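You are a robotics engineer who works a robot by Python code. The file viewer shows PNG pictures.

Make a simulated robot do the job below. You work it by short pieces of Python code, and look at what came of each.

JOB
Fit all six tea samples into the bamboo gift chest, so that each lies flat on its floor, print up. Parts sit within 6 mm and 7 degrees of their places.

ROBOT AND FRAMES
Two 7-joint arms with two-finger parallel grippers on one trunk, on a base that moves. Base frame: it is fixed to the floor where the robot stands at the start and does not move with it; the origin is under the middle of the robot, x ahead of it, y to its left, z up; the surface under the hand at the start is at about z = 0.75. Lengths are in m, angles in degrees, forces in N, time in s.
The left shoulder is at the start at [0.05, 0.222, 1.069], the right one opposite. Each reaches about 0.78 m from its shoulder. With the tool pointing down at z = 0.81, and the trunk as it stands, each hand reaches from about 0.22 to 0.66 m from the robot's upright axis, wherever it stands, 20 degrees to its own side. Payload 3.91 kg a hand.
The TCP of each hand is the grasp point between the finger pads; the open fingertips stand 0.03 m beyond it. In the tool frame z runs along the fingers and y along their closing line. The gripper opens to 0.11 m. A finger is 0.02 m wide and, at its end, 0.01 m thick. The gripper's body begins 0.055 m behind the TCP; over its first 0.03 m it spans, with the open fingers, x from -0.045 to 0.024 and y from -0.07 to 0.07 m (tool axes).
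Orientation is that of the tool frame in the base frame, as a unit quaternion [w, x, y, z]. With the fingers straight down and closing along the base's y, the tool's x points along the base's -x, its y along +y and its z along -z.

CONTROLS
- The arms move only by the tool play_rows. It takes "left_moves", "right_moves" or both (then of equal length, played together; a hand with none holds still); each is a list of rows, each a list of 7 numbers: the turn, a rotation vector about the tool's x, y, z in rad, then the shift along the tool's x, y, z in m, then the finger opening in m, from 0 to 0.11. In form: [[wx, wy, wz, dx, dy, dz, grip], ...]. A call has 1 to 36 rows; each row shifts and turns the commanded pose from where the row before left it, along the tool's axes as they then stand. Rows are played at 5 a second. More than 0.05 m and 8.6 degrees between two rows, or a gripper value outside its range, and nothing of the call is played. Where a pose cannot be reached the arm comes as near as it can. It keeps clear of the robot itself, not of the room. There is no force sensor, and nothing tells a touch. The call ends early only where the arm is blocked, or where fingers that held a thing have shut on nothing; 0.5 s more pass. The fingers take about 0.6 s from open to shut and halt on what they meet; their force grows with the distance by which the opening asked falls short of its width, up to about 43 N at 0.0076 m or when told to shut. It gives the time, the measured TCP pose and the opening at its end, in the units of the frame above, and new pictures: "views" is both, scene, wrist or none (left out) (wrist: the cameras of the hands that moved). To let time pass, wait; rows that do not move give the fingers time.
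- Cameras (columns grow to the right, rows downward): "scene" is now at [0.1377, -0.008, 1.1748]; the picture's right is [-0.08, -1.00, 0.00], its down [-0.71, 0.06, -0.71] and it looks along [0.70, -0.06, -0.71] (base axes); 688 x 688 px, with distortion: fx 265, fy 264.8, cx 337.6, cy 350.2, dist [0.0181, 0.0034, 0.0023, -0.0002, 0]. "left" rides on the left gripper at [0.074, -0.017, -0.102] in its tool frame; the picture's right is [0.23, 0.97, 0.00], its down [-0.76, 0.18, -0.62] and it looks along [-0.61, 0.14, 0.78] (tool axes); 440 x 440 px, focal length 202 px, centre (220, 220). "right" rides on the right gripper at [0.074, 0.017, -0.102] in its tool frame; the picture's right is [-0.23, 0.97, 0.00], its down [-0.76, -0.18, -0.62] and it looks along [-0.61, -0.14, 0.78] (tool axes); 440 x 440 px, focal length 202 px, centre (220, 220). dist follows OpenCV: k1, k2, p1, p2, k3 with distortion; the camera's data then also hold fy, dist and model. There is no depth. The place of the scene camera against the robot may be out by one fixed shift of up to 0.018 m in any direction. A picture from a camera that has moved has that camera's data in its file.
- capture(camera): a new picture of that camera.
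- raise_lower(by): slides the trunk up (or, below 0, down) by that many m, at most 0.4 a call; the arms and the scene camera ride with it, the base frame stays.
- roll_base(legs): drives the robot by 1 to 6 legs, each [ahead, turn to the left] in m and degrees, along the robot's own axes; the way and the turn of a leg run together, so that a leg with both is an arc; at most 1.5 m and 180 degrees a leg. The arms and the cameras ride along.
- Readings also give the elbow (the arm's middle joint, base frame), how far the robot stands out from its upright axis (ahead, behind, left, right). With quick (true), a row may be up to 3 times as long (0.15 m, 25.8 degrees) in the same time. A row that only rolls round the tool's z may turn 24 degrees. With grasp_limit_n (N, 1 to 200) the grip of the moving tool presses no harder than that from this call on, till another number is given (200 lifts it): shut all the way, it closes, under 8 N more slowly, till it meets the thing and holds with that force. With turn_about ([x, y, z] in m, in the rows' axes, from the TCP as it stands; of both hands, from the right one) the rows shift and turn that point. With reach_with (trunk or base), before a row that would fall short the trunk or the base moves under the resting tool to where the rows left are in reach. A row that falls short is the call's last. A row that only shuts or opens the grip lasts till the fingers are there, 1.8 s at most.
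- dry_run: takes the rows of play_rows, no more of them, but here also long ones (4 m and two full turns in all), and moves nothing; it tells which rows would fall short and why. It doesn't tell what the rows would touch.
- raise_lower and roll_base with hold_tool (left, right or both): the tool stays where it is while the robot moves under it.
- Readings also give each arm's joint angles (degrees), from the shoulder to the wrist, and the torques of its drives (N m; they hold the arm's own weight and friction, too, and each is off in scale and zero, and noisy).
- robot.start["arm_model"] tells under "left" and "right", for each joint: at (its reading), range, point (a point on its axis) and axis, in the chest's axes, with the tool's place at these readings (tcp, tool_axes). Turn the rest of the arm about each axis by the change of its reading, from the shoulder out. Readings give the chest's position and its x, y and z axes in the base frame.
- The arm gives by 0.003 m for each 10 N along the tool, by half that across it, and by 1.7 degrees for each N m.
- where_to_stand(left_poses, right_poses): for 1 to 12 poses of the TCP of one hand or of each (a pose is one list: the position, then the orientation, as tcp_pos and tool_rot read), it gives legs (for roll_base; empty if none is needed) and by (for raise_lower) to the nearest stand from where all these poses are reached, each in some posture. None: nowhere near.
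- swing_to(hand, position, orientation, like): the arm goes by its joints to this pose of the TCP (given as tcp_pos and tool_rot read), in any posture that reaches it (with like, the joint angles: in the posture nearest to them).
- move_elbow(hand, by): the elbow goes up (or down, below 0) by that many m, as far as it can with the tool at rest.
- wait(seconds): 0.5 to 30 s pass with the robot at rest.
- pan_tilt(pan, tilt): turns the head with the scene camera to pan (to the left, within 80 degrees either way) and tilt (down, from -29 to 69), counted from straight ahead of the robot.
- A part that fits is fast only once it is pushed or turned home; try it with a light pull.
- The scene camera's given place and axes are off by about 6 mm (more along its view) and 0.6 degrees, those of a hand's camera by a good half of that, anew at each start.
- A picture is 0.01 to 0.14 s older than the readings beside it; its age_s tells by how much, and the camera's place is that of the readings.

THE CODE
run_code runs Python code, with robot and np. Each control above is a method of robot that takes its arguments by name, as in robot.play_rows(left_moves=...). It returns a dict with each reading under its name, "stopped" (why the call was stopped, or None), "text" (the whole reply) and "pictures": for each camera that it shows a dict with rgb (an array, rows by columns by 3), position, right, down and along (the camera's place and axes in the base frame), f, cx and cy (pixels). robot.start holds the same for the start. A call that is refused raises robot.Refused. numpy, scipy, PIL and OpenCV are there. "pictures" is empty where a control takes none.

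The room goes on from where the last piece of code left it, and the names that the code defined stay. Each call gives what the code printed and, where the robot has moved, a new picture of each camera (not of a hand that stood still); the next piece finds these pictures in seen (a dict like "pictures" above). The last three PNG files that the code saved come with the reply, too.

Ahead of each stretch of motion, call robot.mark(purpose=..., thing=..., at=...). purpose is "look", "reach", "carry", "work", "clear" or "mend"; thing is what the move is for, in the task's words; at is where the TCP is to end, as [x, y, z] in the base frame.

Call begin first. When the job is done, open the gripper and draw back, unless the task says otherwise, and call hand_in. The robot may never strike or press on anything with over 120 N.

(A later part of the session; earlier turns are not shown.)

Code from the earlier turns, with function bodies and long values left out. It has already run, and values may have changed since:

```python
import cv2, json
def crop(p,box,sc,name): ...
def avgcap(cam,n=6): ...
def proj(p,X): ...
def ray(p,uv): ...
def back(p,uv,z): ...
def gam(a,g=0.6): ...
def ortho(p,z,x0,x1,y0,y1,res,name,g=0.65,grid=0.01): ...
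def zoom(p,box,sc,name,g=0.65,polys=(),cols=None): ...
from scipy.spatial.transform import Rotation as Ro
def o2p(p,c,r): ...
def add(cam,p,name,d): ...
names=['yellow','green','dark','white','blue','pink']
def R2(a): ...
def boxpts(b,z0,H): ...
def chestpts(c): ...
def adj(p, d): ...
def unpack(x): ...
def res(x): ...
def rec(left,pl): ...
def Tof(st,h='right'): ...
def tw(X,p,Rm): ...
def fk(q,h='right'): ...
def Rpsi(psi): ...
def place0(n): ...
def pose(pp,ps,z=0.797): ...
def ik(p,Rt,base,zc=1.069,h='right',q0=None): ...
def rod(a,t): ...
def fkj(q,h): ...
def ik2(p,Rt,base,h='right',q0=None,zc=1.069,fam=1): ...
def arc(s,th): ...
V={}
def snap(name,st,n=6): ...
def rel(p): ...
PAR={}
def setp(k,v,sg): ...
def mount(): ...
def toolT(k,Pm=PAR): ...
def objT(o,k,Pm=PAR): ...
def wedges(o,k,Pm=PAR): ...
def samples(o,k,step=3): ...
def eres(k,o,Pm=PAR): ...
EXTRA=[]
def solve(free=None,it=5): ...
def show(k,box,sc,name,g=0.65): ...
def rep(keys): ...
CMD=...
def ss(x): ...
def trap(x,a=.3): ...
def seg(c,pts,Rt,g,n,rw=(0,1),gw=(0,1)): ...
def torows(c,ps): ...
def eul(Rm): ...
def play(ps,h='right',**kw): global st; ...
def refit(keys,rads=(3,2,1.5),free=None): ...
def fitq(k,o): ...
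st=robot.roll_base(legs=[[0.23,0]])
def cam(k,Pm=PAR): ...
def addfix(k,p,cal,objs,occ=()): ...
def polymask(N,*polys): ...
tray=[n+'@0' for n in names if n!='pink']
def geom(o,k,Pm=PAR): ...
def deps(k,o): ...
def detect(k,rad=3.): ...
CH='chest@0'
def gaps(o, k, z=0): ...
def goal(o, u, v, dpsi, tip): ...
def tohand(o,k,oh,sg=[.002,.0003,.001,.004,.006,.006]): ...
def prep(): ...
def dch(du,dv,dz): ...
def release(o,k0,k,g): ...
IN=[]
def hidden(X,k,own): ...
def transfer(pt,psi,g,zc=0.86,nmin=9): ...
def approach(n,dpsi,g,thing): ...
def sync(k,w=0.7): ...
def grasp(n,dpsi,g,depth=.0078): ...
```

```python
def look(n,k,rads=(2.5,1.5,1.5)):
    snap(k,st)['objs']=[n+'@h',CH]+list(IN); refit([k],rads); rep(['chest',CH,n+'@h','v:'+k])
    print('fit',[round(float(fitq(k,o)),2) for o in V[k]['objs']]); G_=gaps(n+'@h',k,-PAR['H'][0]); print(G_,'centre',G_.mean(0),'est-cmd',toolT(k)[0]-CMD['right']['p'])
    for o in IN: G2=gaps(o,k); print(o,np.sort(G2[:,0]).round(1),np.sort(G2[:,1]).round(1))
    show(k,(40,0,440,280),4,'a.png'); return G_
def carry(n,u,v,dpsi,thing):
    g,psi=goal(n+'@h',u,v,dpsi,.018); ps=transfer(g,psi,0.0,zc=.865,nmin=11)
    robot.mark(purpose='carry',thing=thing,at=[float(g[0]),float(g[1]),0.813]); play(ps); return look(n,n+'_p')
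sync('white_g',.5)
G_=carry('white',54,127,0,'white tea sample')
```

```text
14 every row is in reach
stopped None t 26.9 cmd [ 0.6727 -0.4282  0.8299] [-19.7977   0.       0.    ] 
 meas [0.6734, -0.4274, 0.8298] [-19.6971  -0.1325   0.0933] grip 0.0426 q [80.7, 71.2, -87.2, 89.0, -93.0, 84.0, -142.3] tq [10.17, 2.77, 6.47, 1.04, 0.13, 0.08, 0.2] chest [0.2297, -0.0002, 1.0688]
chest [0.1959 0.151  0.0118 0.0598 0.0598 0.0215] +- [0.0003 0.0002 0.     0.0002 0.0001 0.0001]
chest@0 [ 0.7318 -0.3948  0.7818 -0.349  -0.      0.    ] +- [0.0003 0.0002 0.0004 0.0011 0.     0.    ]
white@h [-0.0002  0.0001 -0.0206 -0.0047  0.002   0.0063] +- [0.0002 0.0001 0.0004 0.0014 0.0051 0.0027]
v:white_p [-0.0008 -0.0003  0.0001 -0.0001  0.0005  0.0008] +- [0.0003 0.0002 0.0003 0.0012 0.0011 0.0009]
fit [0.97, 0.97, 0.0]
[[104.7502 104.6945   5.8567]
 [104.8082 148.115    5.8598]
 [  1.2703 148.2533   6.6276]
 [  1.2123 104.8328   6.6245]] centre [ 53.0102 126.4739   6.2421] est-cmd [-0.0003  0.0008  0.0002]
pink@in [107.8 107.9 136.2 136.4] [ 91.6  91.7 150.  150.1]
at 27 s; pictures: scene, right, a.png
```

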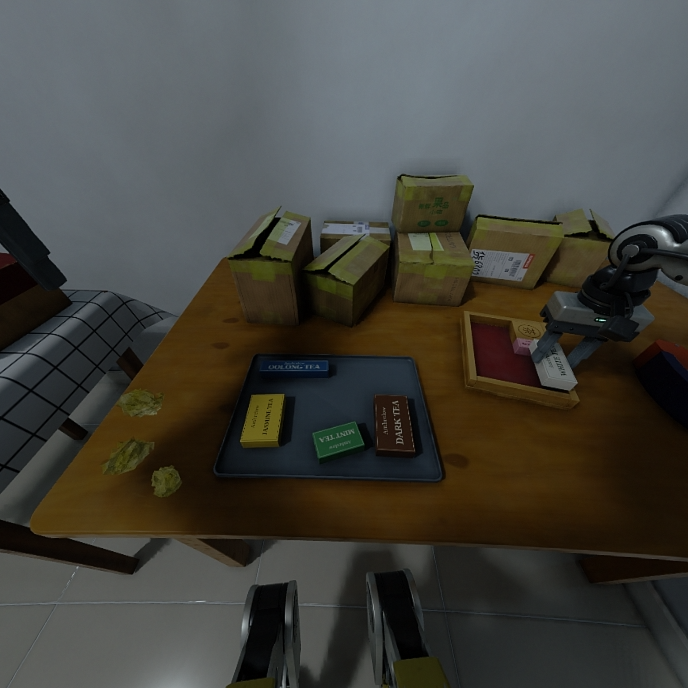

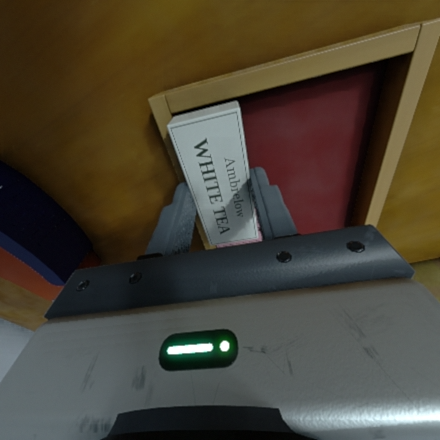

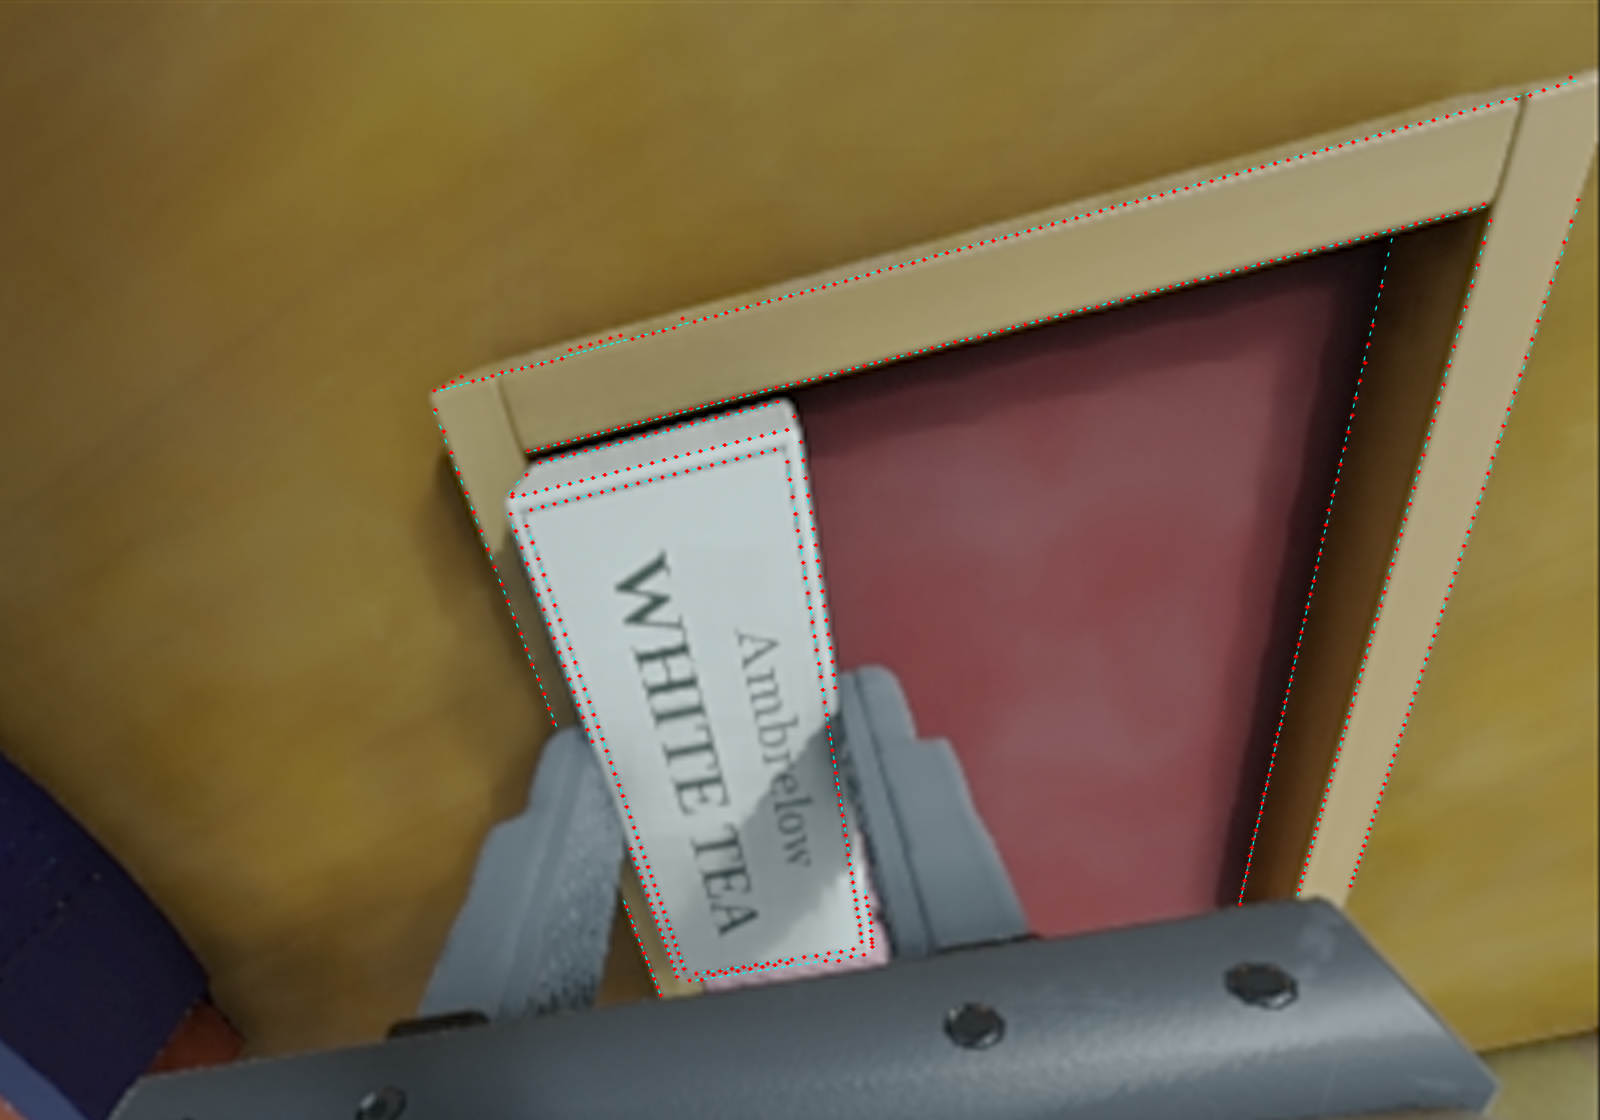

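```python
def insert(n,early,late,dyaw=0,tip=1.3):
    k=n+'_p'; p0=CMD['right']['p'].copy(); dz=tip-(toolT(k)[0][2]-.03-PAR[CH][2])*1000
    Rt=Ro.from_euler('z',dyaw,degrees=True).as_matrix()@CMD['right']['R']
    play(seg(CMD['right'],[p0+dch(*early,-2),p0+dch(*early,dz+2),p0+dch(*late,dz)],Rt,0,5,rw=(0,.3)))
    return look(n,n+'_i',(2,1.5))
G_=insert('white',(0.9,0.4),(0.9,2.5))
```

```text
stopped None t 28.3 cmd [ 0.6727 -0.4309  0.8129] [-19.7977   0.       0.    ] 
 meas [0.672, -0.4309, 0.8133] [-19.6972   0.       0.    ] grip 0.0426 q [78.8, 71.0, -87.7, 87.9, -93.3, 81.6, -143.1] tq [10.11, 3.35, 5.96, 0.05, -0.22, 0.32, 0.24] chest [0.2298, -0.0, 1.0688]
chest [0.1959 0.1511 0.0118 0.0599 0.0599 0.0215] +- [0.0003 0.0002 0.     0.0002 0.0001 0.0001]
chest@0 [ 0.7319 -0.3949  0.7817 -0.349  -0.      0.    ] +- [0.0003 0.0002 0.0004 0.001  0.     0.    ]
white@h [-0.0001  0.0001 -0.0206 -0.0051  0.0018  0.006 ] +- [0.0002 0.0001 0.0003 0.0013 0.0048 0.0025]
v:white_i [-0.0001  0.0009  0.0003  0.0005 -0.0002  0.0002] +- [0.0002 0.0002 0.0002 0.0012 0.0011 0.0009]
fit [0.99, 0.98, 0.0]
[[105.7258 107.4618  -9.7856]
 [105.7844 150.9109  -9.9052]
 [  2.2297 151.0524  -9.2299]
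 [  2.1711 107.6033  -9.1102]] centre [ 53.9777 129.2571  -9.5077] est-cmd [-0.0004  0.0003  0.0013]
pink@in [107.8 107.9 136.2 136.4] [ 91.7  91.7 150.1 150.2]
at 28 s; pictures: scene, right, a.png
```

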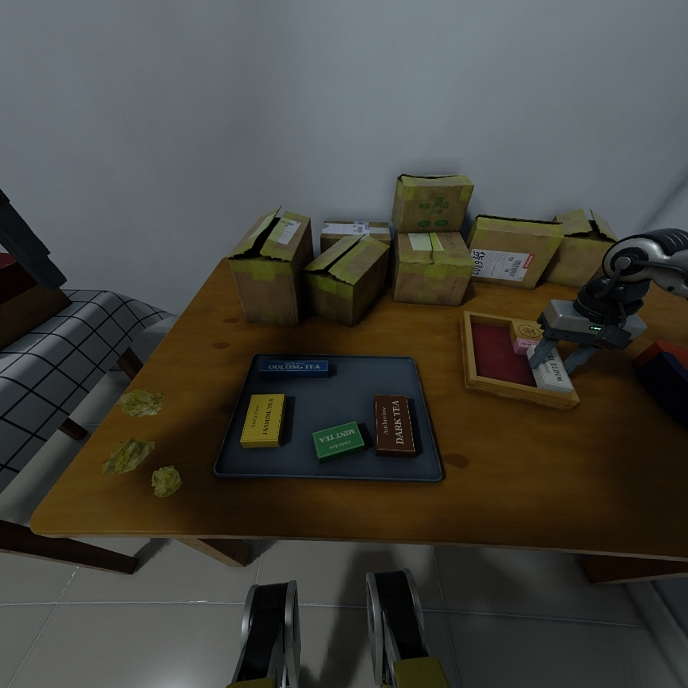

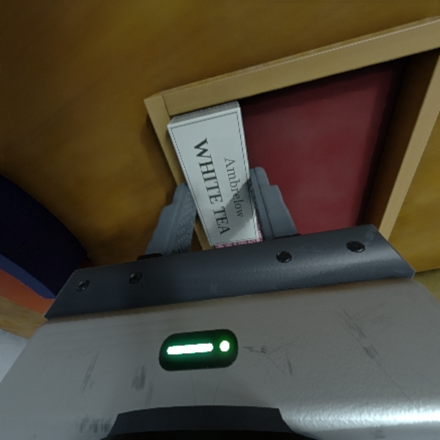

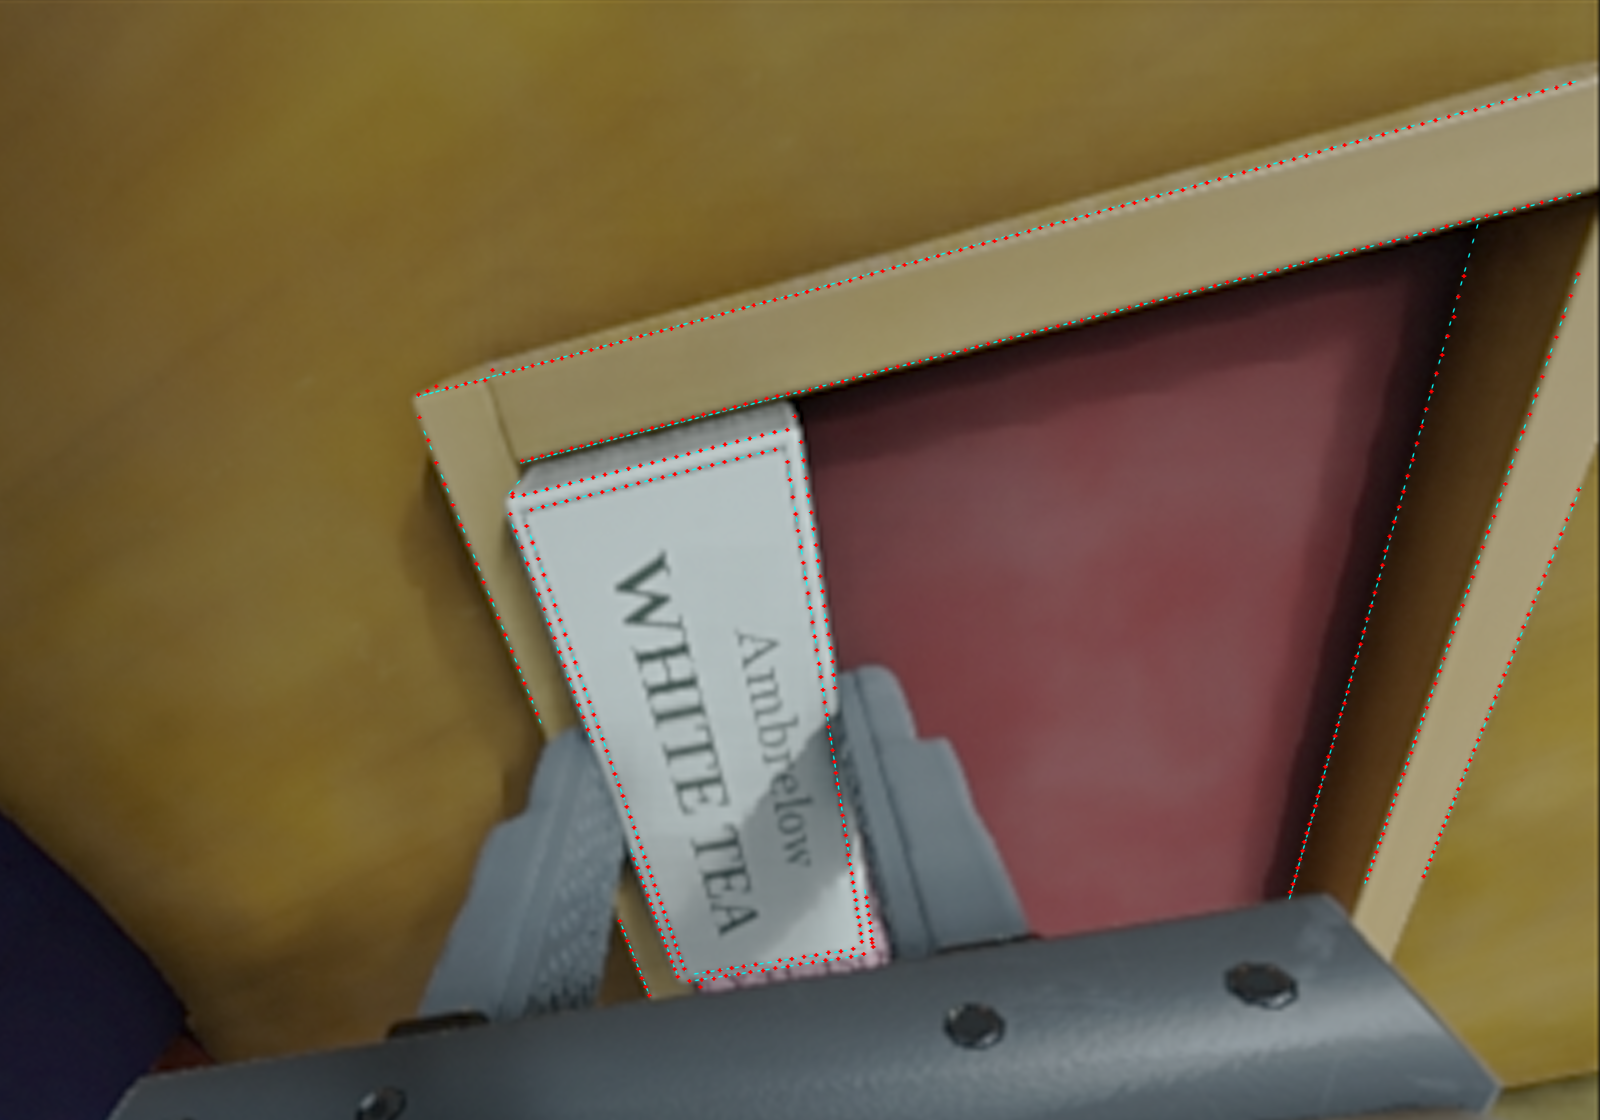

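```python
robot.mark(purpose='clear',thing='white tea sample',at=[float(v) for v in CMD['right']['p']])
release('white@h','white_i','white_r',0.052); rep(['chest',CH,'H','v:white_r'])
show('white_r',(110,60,350,260),5,'a.png'); zoom(avgcap('scene',4),(450,290,620,420),7,'b.png')
```

```text
stopped None t 28.8 cmd [ 0.6727 -0.4309  0.8129] [-19.7977   0.       0.    ] 
 meas [0.6727, -0.433, 0.8129] [-19.6972   0.       0.    ] grip 0.0514 q [78.8, 71.1, -87.7, 87.8, -93.3, 81.6, -143.3] tq [10.34, 2.43, 6.09, 0.79, 0.04, 0.14, 0.2] chest [0.2298, -0.0001, 1.0688]
white@in 0.876
[[107.4356 107.2386  -0.0694]
 [107.477  150.6632  -0.0694]
 [  4.0192 150.7619  -0.0694]
 [  3.9778 107.3373  -0.0694]]
chest [0.196  0.1511 0.0118 0.0599 0.0599 0.0214] +- [0.0003 0.0002 0.     0.0002 0.0001 0.0001]
chest@0 [ 0.7316 -0.3949  0.7816 -0.3492 -0.      0.    ] +- [0.0003 0.0002 0.0004 0.001  0.     0.    ]
H [0.0214] +- [0.0001]
v:white_r [ 0.0002  0.0002  0.0005  0.0016  0.0002 -0.0004] +- [0.0002 0.0002 0.0002 0.0011 0.0011 0.0009]
at 29 s; pictures: scene, right, a.png, b.png
```

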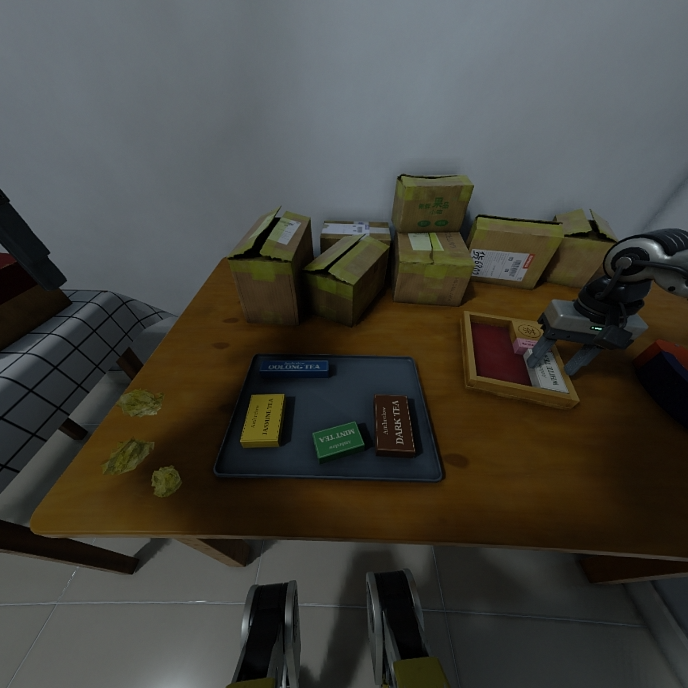

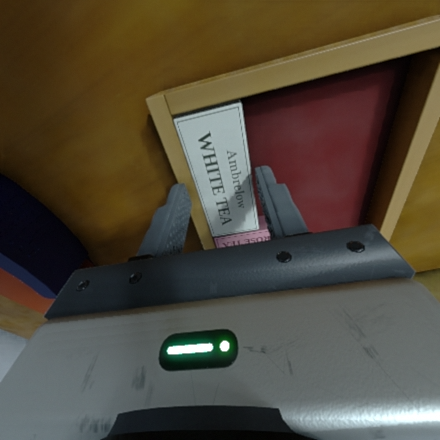

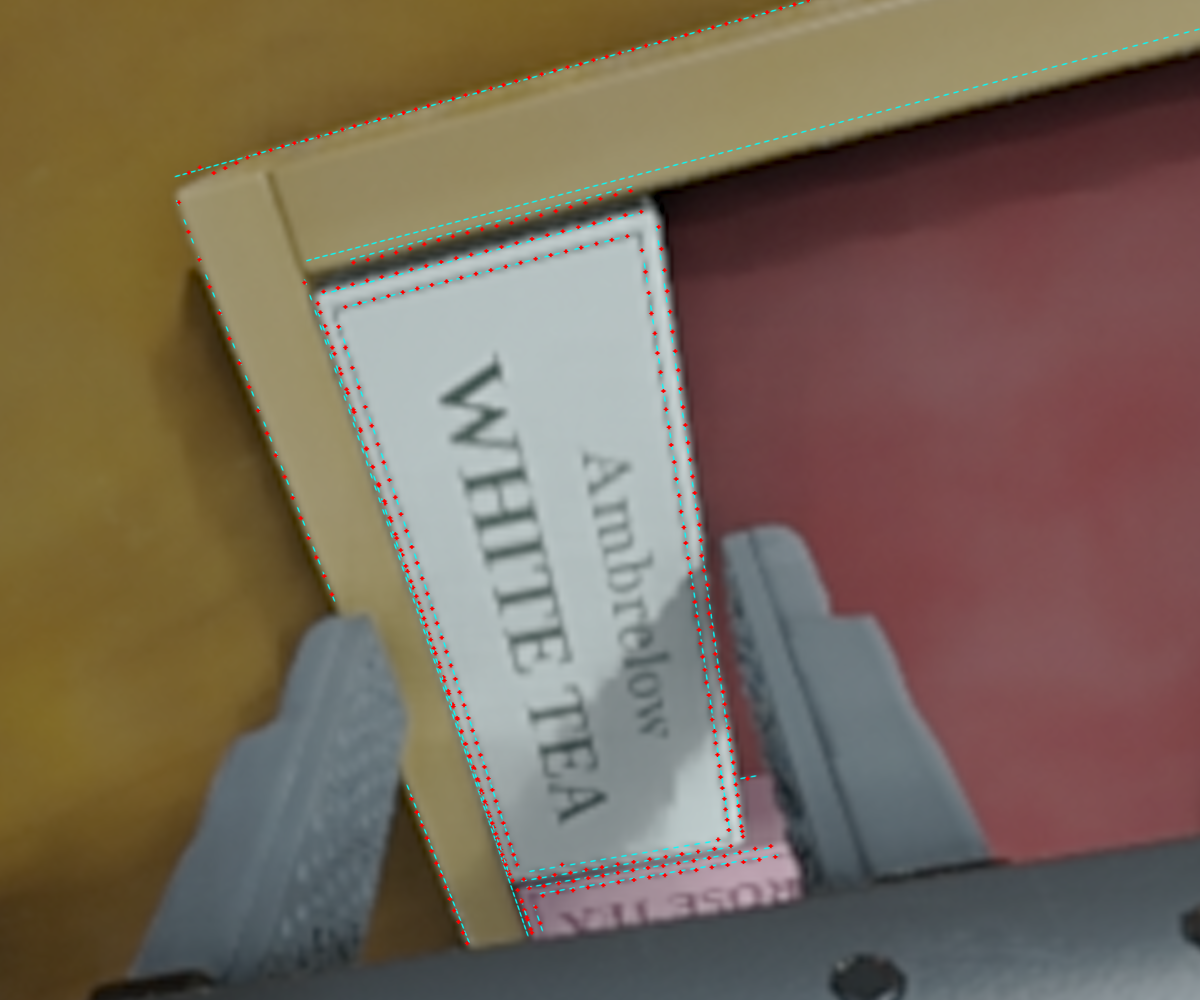

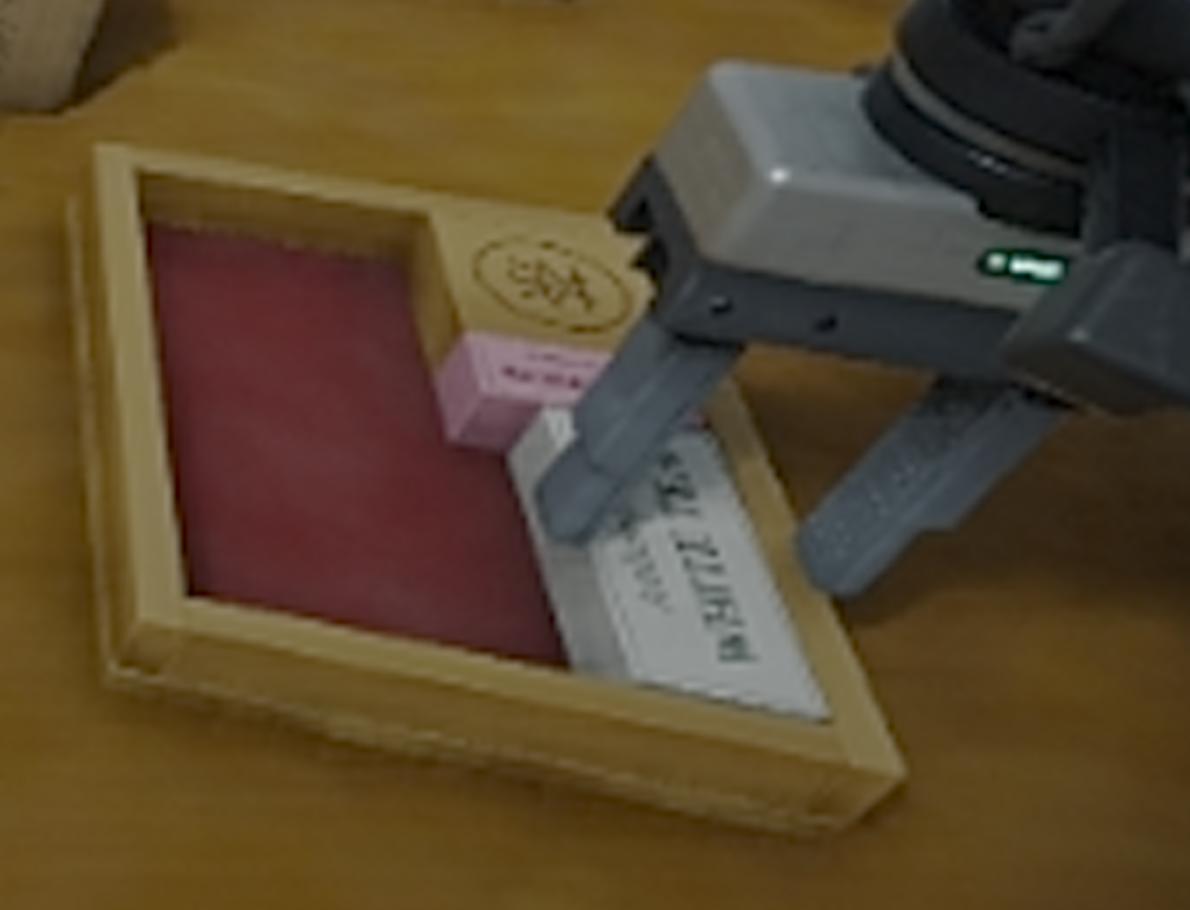

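```python
def coarse(k,objs,R=.003):
    prep(); im=cv2.GaussianBlur(V[k]['rgbf'].astype(np.float32),(0,0),.7); q=cam(k); X=[];N=[]
    for o in objs:
        E=wedges(o,k)
        for i,f,uv,t in samples(o,k):
            if 'chest' in o or i<12: X.append(E[i,0]+f*(E[i,1]-E[i,0])); N.append([-t[1],t[0]])
    X=np.array(X);N=np.array(N); best=(-1,)
    def at(u): return cv2.remap(im,u[None,:,0].astype(np.float32),u[None,:,1].astype(np.float32),cv2.INTER_LINEAR)[0]
    for dx in np.arange(-R,R+1e-6,.0004):
        for dy in np.arange(-R,R+1e-6,.0004):
            u=proj(q,X-[dx,dy,0]); sc=np.sqrt(np.linalg.norm(at(u+.6*N)-at(u-.6*N),axis=1)).sum()
            if sc>best[0]: best=(sc,dx,dy)
    return np.array(best[1:])
d=coarse('white_r',[CH]); print(d); PAR['v:white_r'][:2]+=d; PAR['white@in'][:2]+=d
refit(['white_r'],(1.5,1.5)); print(gaps('white@in','white_r')); rep([CH,'v:white_r'])
S5=avgcap('scene',6)
def shift(a,b,box):
    u0,v0,u1,v1=box; A=a['rgbf'].mean(2)[v0:v1,u0:u1].astype(np.float32); Bq=b['rgbf'].mean(2)[v0:v1,u0:u1].astype(np.float32)
    return cv2.findTransformECC(A,Bq,np.eye(2,3,dtype=np.float32),cv2.MOTION_TRANSLATION)[1][:,2]
print('chest',shift(V['S4'],S5,(452,305,500,400)),'tray',shift(V['S4'],S5,(300,390,450,485)))
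show('white_r',(110,60,350,260),5,'b.png')
approach('dark',0,0.074,'dark tea sample')
```

```text
[-0.0014  0.0006]
[[105.8125 107.2629  -0.0965]
 [105.8681 150.7299  -0.0965]
 [  2.3223 150.8623  -0.0965]
 [  2.2667 107.3952  -0.0965]]
chest@0 [ 0.732  -0.395   0.7816 -0.3488 -0.      0.    ] +- [0.0003 0.0002 0.0004 0.001  0.     0.    ]
v:white_r [-0.0009  0.0006  0.0005  0.001  -0.0001  0.0002] +- [0.0002 0.0002 0.0002 0.0011 0.0011 0.0008]
chest [0.0288 0.0314] tray [-0.0361  0.0455]
13 every row is in reach
stopped None t 31.9 cmd [ 0.5865 -0.1148  0.8229] [-7.6852  0.      0.    ] 
 meas [0.5859, -0.1146, 0.8233] [-7.6815 -0.1143 -0.0077] grip 0.0738 q [80.4, 39.6, -90.3, 119.9, -99.6, 88.2, -91.7] tq [10.99, 0.66, 5.4, 1.65, 0.0, 0.0, 0.21] chest [0.23, -0.0003, 1.0656]
mount [-0.0006  0.0022 -0.004   0.0006 -0.0041 -0.0063] +- [0.0001 0.0001 0.0003 0.0008 0.0009 0.0007]
dark [0.1032 0.0581] +- [0.0002 0.0001]
dark@0 [ 0.5868 -0.1145  0.776  -0.1348  0.      0.    ] +- [0.0003 0.0003 0.0004 0.0018 0.     0.    ]
in_dark [0.0018] +- [0.0001]
v:dark_h [-0.0006 -0.0004 -0.      0.0002 -0.0001  0.0001] +- [0.0003 0.0003 0.0003 0.0011 0.0011 0.001 ]
[np.float64(0.0), np.float64(0.85), np.float64(0.87), np.float64(1.0)] [-0.001  -0.0002  0.0004] [-7.7078 -0.0595 -0.0169]
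at 32 s; pictures: scene, right, b.png, a.png
```

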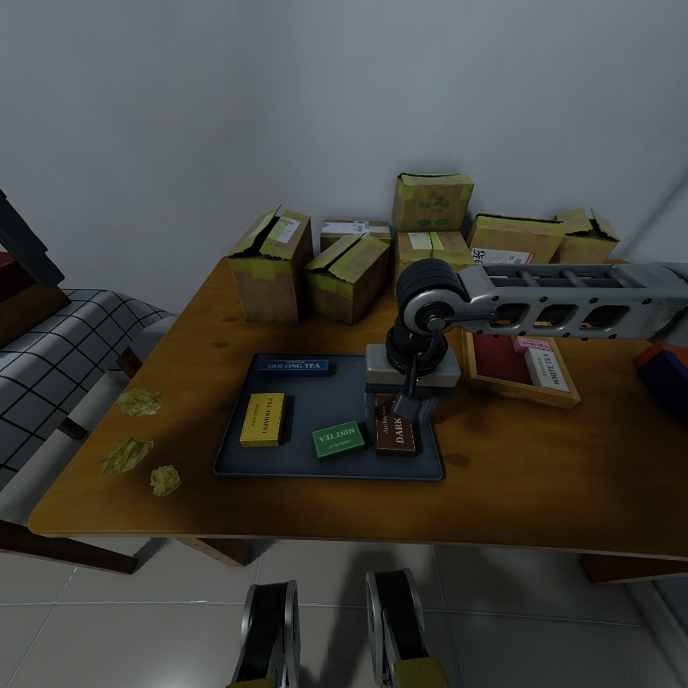

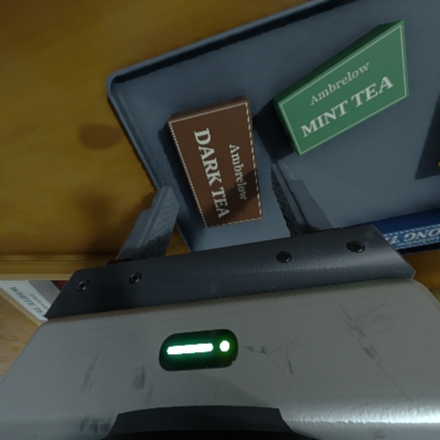

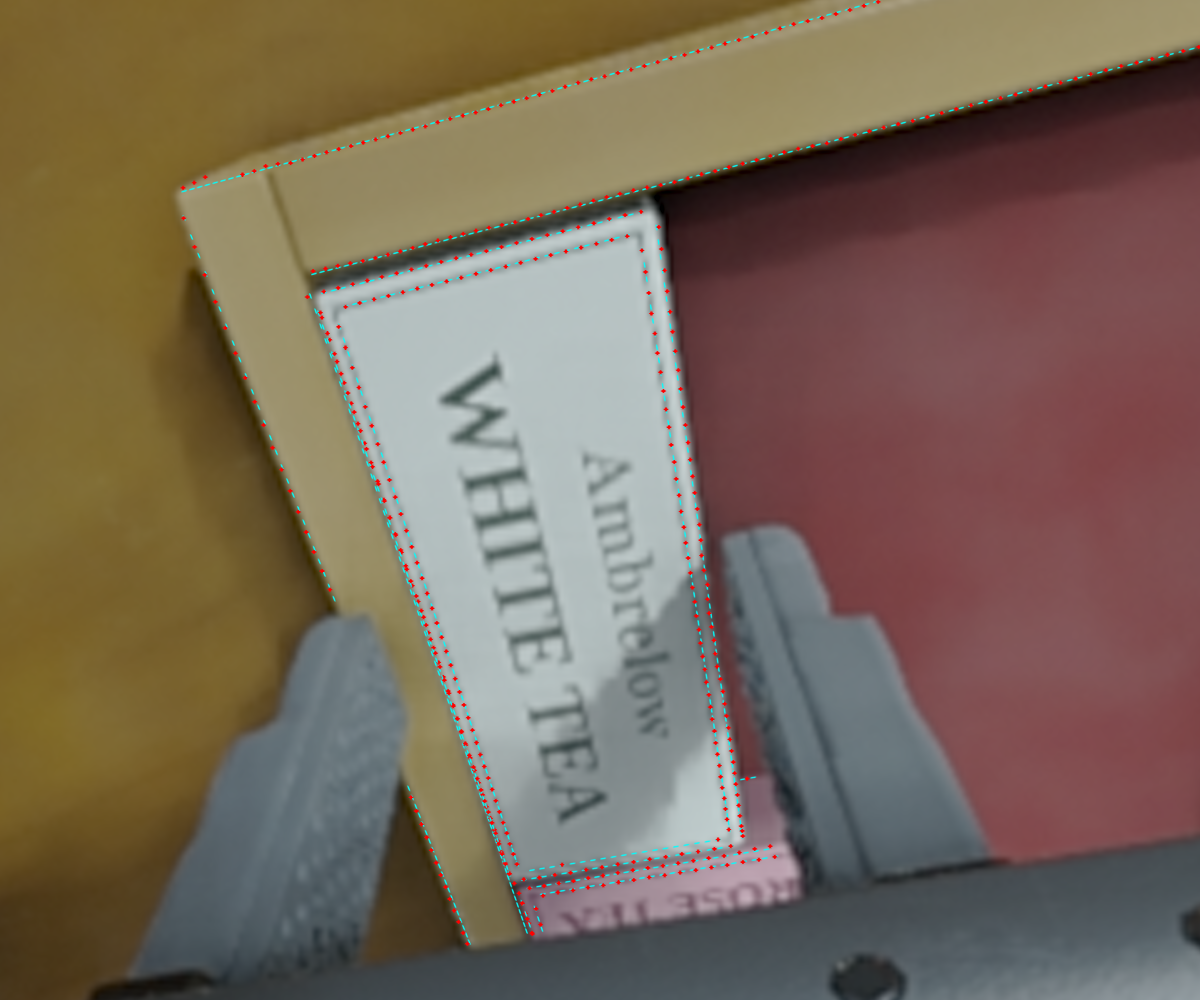

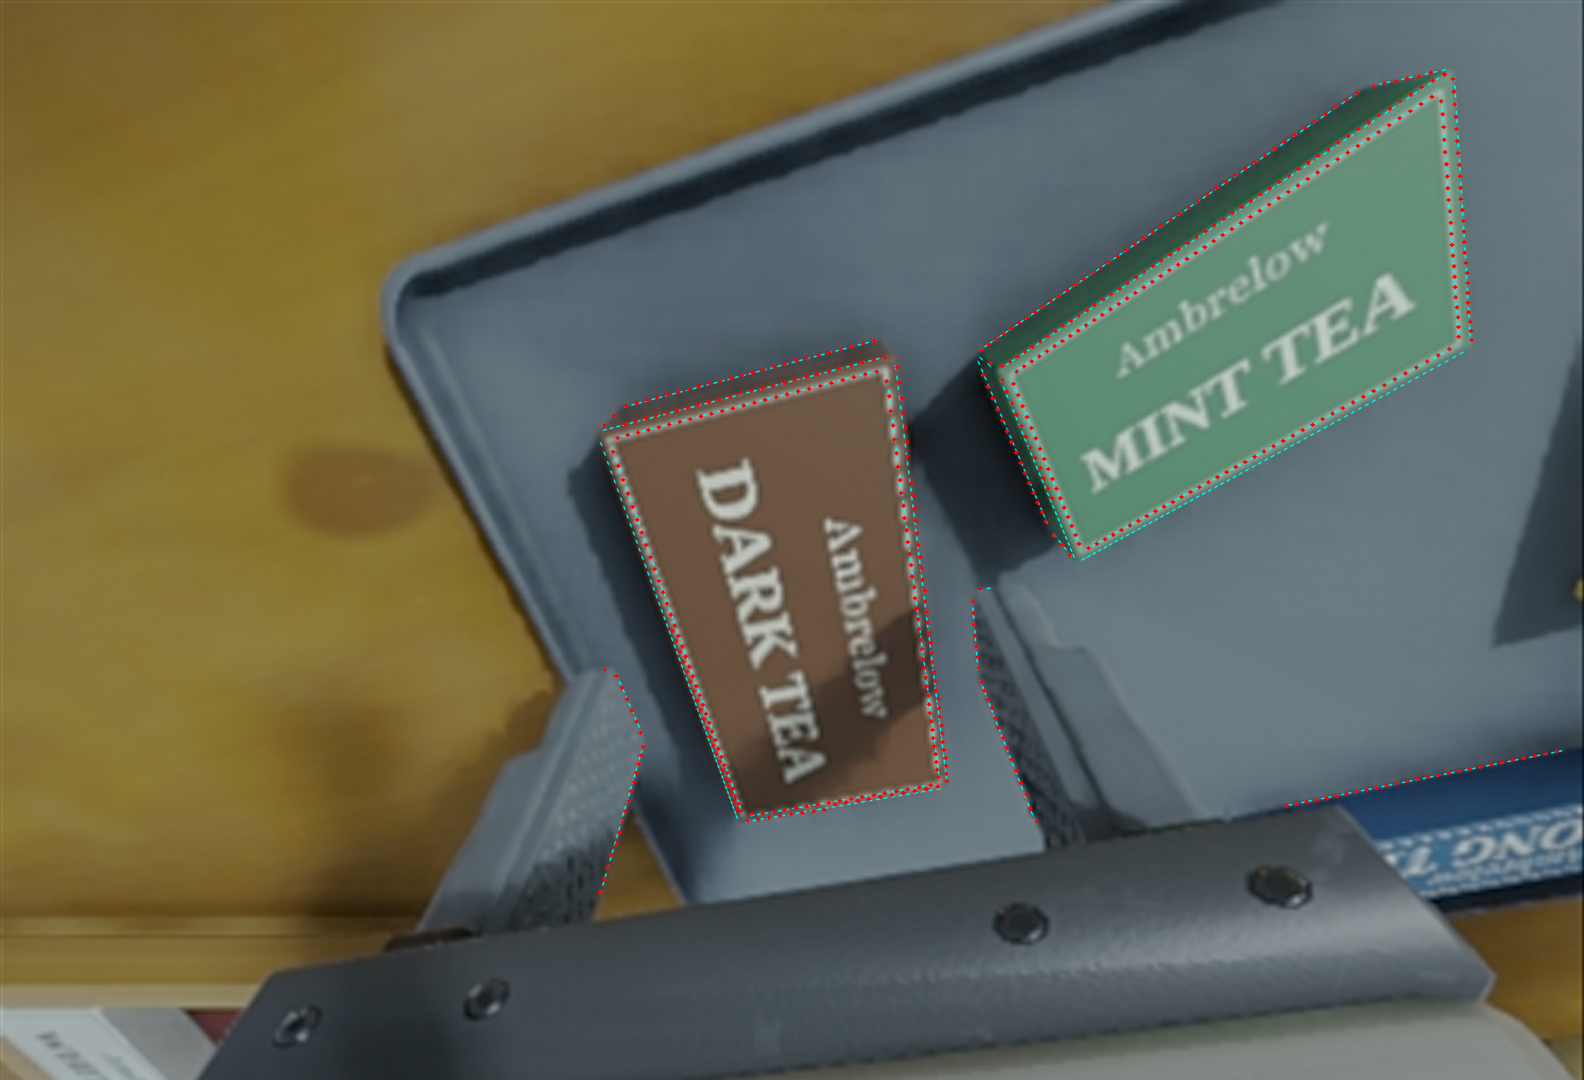

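```python
for n in names:
    if n!='pink': EXTRA.append((lambda n=n:(PAR['in_'+n]-PAR['in_pink'])/.00004,{'in_'+n,'in_pink'}))
grasp('dark',0,0.069,depth=.008)
```

```text
stopped None t 32.9 cmd [ 0.5868 -0.1145  0.798 ] [-7.7208  0.      0.    ] 
 meas [0.5871, -0.1157, 0.7972] [-7.5672 -0.1143 -0.0076] grip 0.0706 q [77.7, 39.3, -92.2, 118.4, -103.2, 85.9, -92.4] tq [10.93, 0.72, 5.44, 1.41, 0.0, -0.01, 0.13] chest [0.23, -0.0002, 1.0657]
0.8106312292358804
[-0.0005  0.     -0.0219 -0.      0.0012 -0.0006]
stopped None t 33.9 cmd [ 0.5868 -0.1145  0.798 ] [-7.7208  0.      0.    ] 
 meas [0.5871, -0.1156, 0.7971] [-7.5672  0.      0.    ] grip 0.0578 q [77.7, 39.3, -92.2, 118.4, -103.2, 85.8, -92.4] tq [11.22, 1.5, 5.61, 1.73, 0.05, 0.02, 0.18] chest [0.23, -0.0002, 1.0656]
dark [0.1032 0.0582] +- [0.0002 0.0001]
dark@h [-0.0004  0.     -0.0219 -0.0006  0.0001 -0.0008] +- [0.0002 0.0001 0.0003 0.0019 0.0052 0.0031]
0.841726618705036
at 34 s; pictures: scene, right, a.png
```

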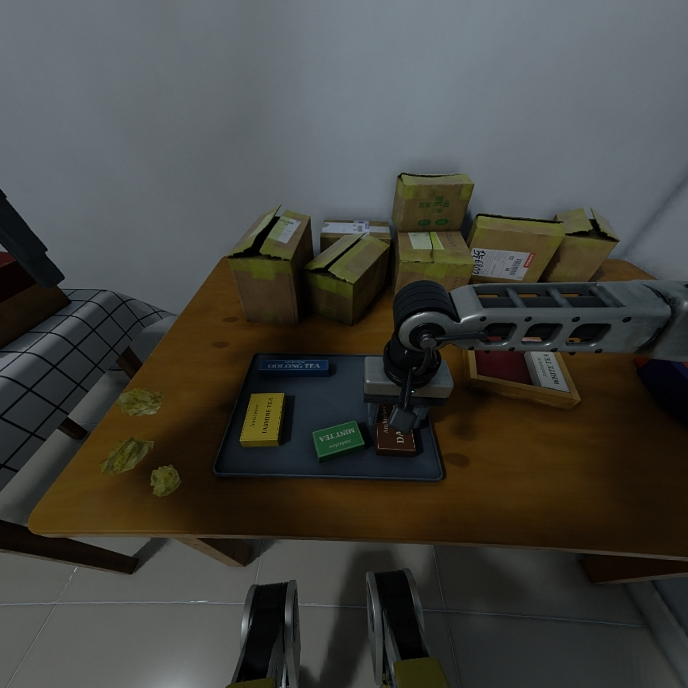

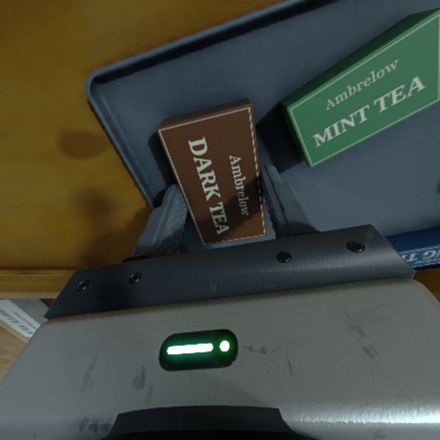

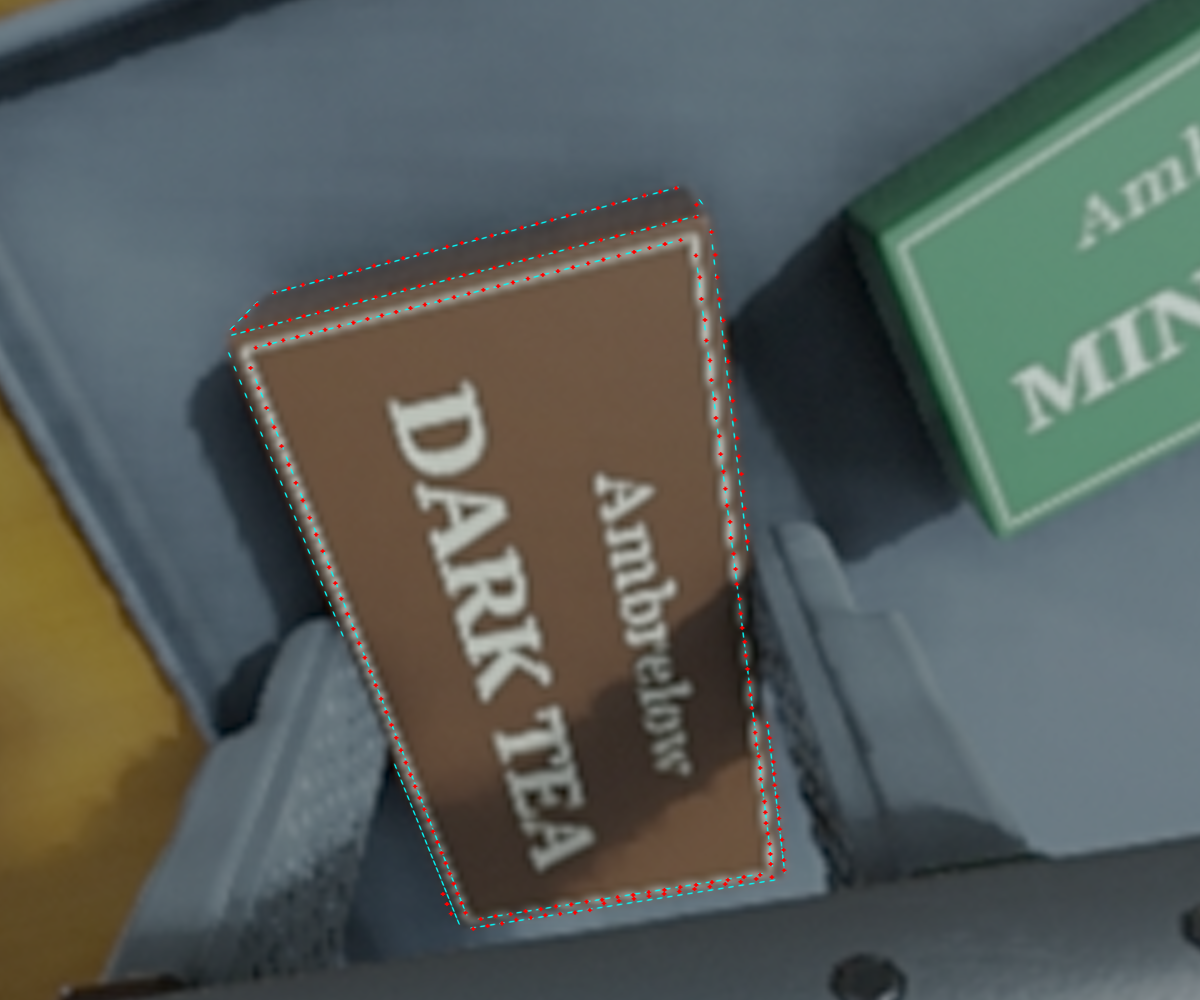

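```python
def look(n,k,rads=(1.5,1.5,1.5)):
    snap(k,st)['objs']=[n+'@h',CH]+list(IN); d=coarse(k,[CH]); PAR['v:'+k][:2]+=d; print('coarse',d); refit([k],rads); rep(['chest',CH,n+'@h','v:'+k])
    print('fit',[round(float(fitq(k,o)),2) for o in V[k]['objs']]); G_=gaps(n+'@h',k,-PAR['H'][0]); print(G_,'centre',G_.mean(0),'est-cmd',toolT(k)[0]-CMD['right']['p'])
    for o in IN: G2=gaps(o,k); print(o,np.sort(G2[:,0]).round(1),np.sort(G2[:,1]).round(1))
    show(k,(40,0,440,280),4,'a.png'); return G_
sync('dark_g',.5)
G_=carry('dark',31.8,53.65,-90,'dark tea sample')
```

```text
18 every row is in reach
stopped None t 38.1 cmd [ 0.6771 -0.3521  0.8296] [-109.9662    0.        0.    ] 
 meas [0.6775, -0.3519, 0.8289] [-109.7906    0.        0.    ] grip 0.0578 q [80.4, 65.3, -86.7, 96.1, -94.5, 85.0, -39.2] tq [11.34, 2.59, 6.58, 1.22, 0.12, 0.14, 0.17] chest [0.2292, 0.0003, 1.0681]
coarse [ 0.0002 -0.0002]
chest [0.196  0.1512 0.0118 0.0599 0.0599 0.0215] +- [0.0003 0.0002 0.     0.0002 0.0001 0.0001]
chest@0 [ 0.7319 -0.3949  0.7816 -0.349  -0.      0.    ] +- [0.0002 0.0002 0.0003 0.0009 0.     0.    ]
dark@h [-0.0005  0.     -0.0218 -0.0006 -0.0003  0.0012] +- [0.0002 0.0001 0.0003 0.0015 0.0047 0.0025]
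v:dark_p [ 0.0003 -0.0002 -0.0003  0.0007  0.0001  0.0001] +- [0.0003 0.0002 0.0002 0.0011 0.0011 0.0008]
fit [0.92, 0.99, 0.98, 1.0]
[[ 61.8007 105.405    4.1112]
 [  3.6183 105.6079   4.1402]
 [  3.2584   2.397    4.3927]
 [ 61.4408   2.194    4.3637]] centre [32.5295 53.901   4.2519] est-cmd [ 0.0005 -0.0006 -0.0004]
pink@in [107.8 107.9 136.1 136.3] [ 91.8  91.9 150.1 150.2]
white@in [  2.2   2.3 105.7 105.8] [107.4 107.5 150.8 151. ]
at 38 s; pictures: scene, right, a.png
```

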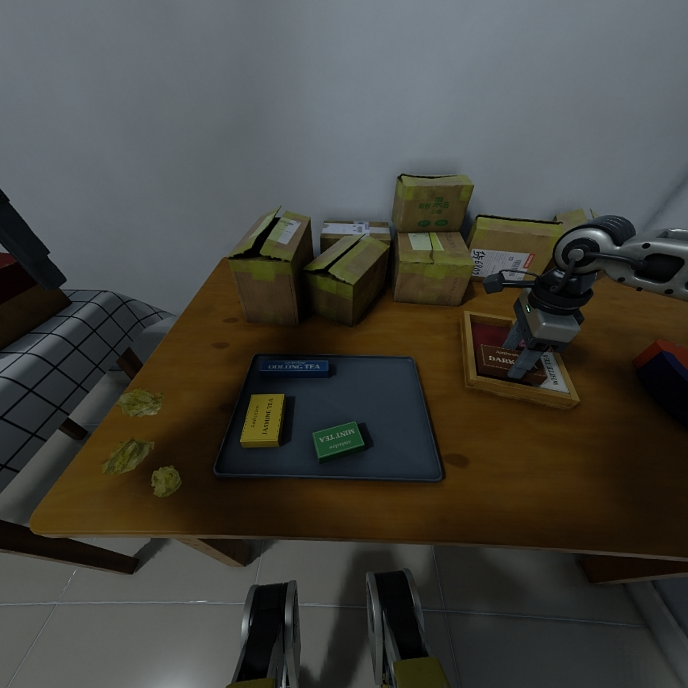

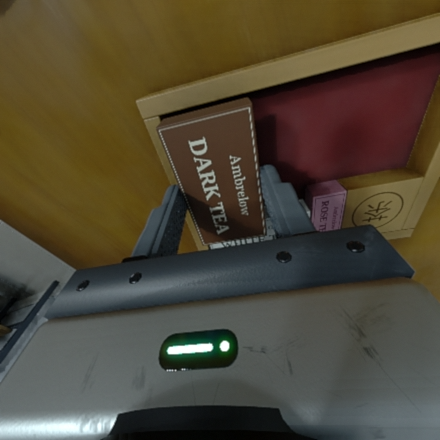

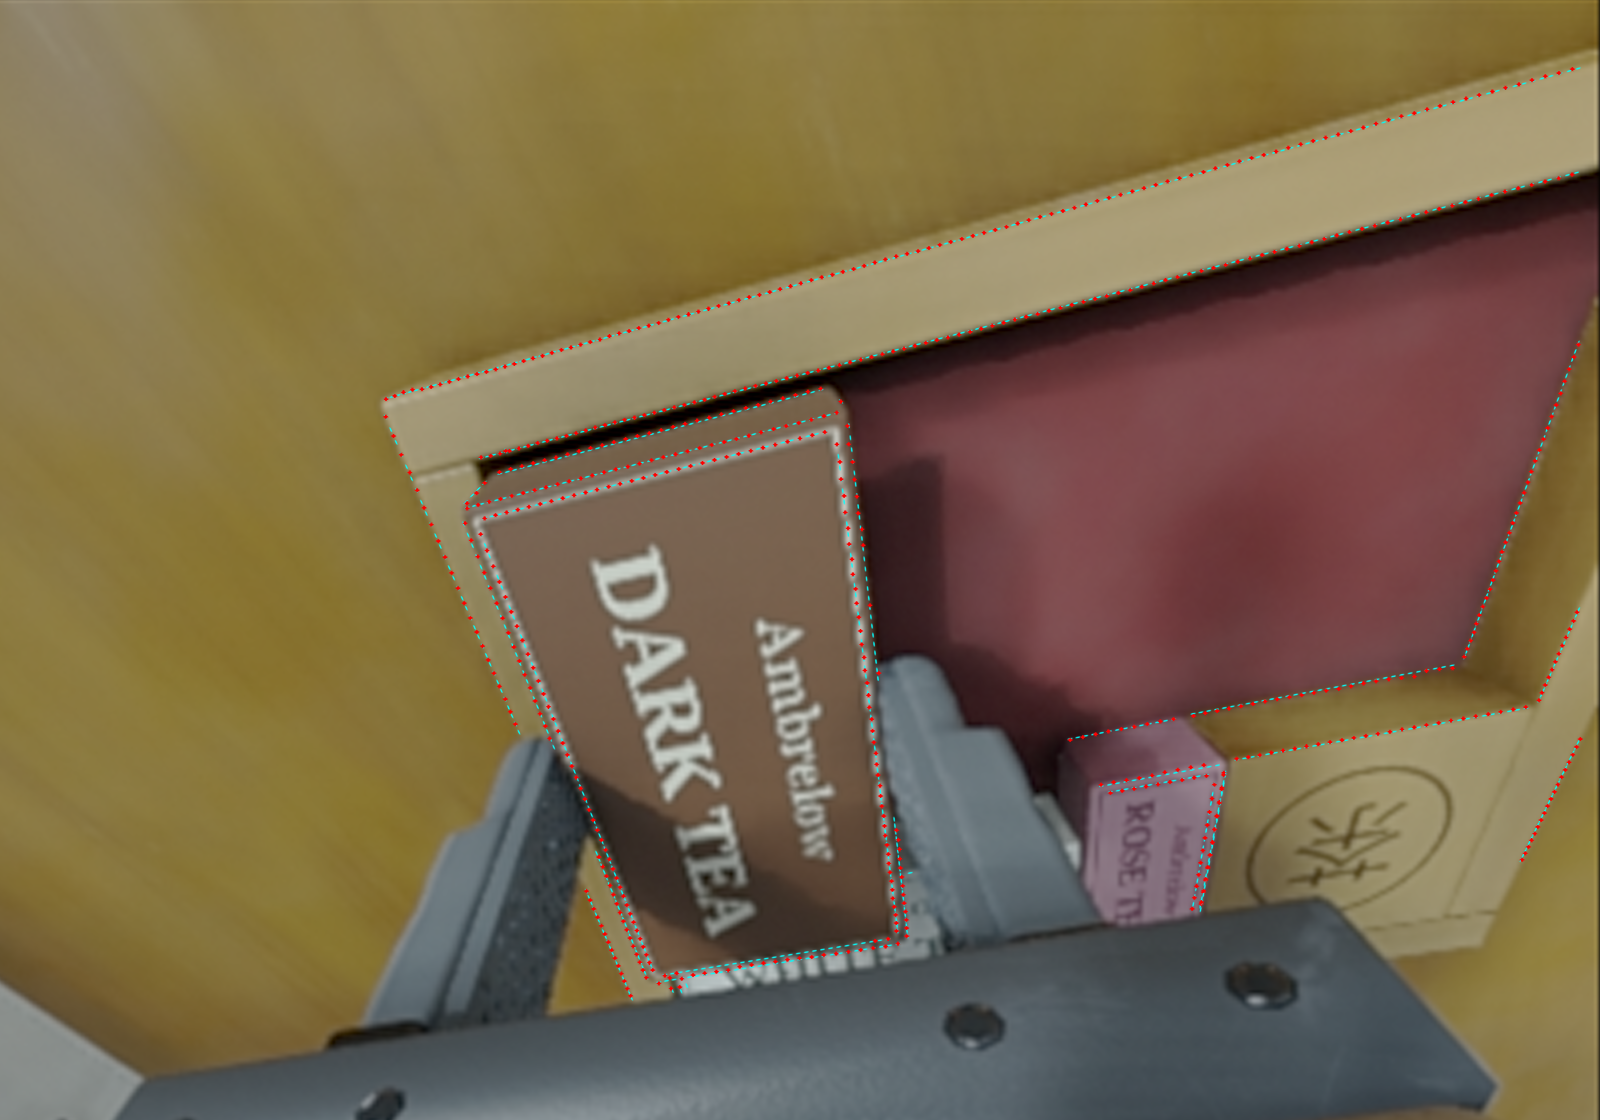

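```python
G_=insert('dark',(-0.6,-0.2),(-2.6,-0.2),dyaw=-0.2,tip=1.5)
```

```text
stopped None t 39.5 cmd [ 0.6747 -0.351   0.8135] [-110.1662    0.        0.    ] 
 meas [0.6748, -0.3514, 0.8135] [-110.2038    0.        0.    ] grip 0.0578 q [78.6, 65.2, -87.3, 96.3, -95.6, 82.9, -38.3] tq [11.07, 1.89, 6.43, 1.21, 0.11, 0.14, 0.21] chest [0.2292, 0.0003, 1.0681]
coarse [-0.0002  0.0002]
chest [0.196  0.1512 0.0118 0.0599 0.0599 0.0214] +- [0.0003 0.0002 0.     0.0001 0.0001 0.0001]
chest@0 [ 0.7319 -0.395   0.7815 -0.349  -0.      0.    ] +- [0.0002 0.0002 0.0003 0.0009 0.     0.    ]
dark@h [-0.0005  0.     -0.0218 -0.0008 -0.001   0.001 ] +- [0.0002 0.0001 0.0003 0.0013 0.0043 0.0023]
v:dark_i [-0.0002  0.0002  0.0001  0.0001 -0.0003 -0.0001] +- [0.0002 0.0002 0.0002 0.0011 0.001  0.0008]
fit [0.88, 0.98, 0.9, 1.0]
[[ 58.5962 104.7623 -11.3333]
 [  0.419  104.505  -11.2735]
 [  0.8755   1.3299 -11.0597]
 [ 59.0528   1.5873 -11.1195]] centre [ 29.7359  53.0461 -11.1965] est-cmd [0.0006 0.0001 0.0002]
pink@in [107.8 107.9 136.1 136.2] [ 91.8  91.9 150.1 150.2]
white@in [  2.3   2.3 105.7 105.8] [107.4 107.6 150.9 151. ]
at 40 s; pictures: scene, right, a.png
```

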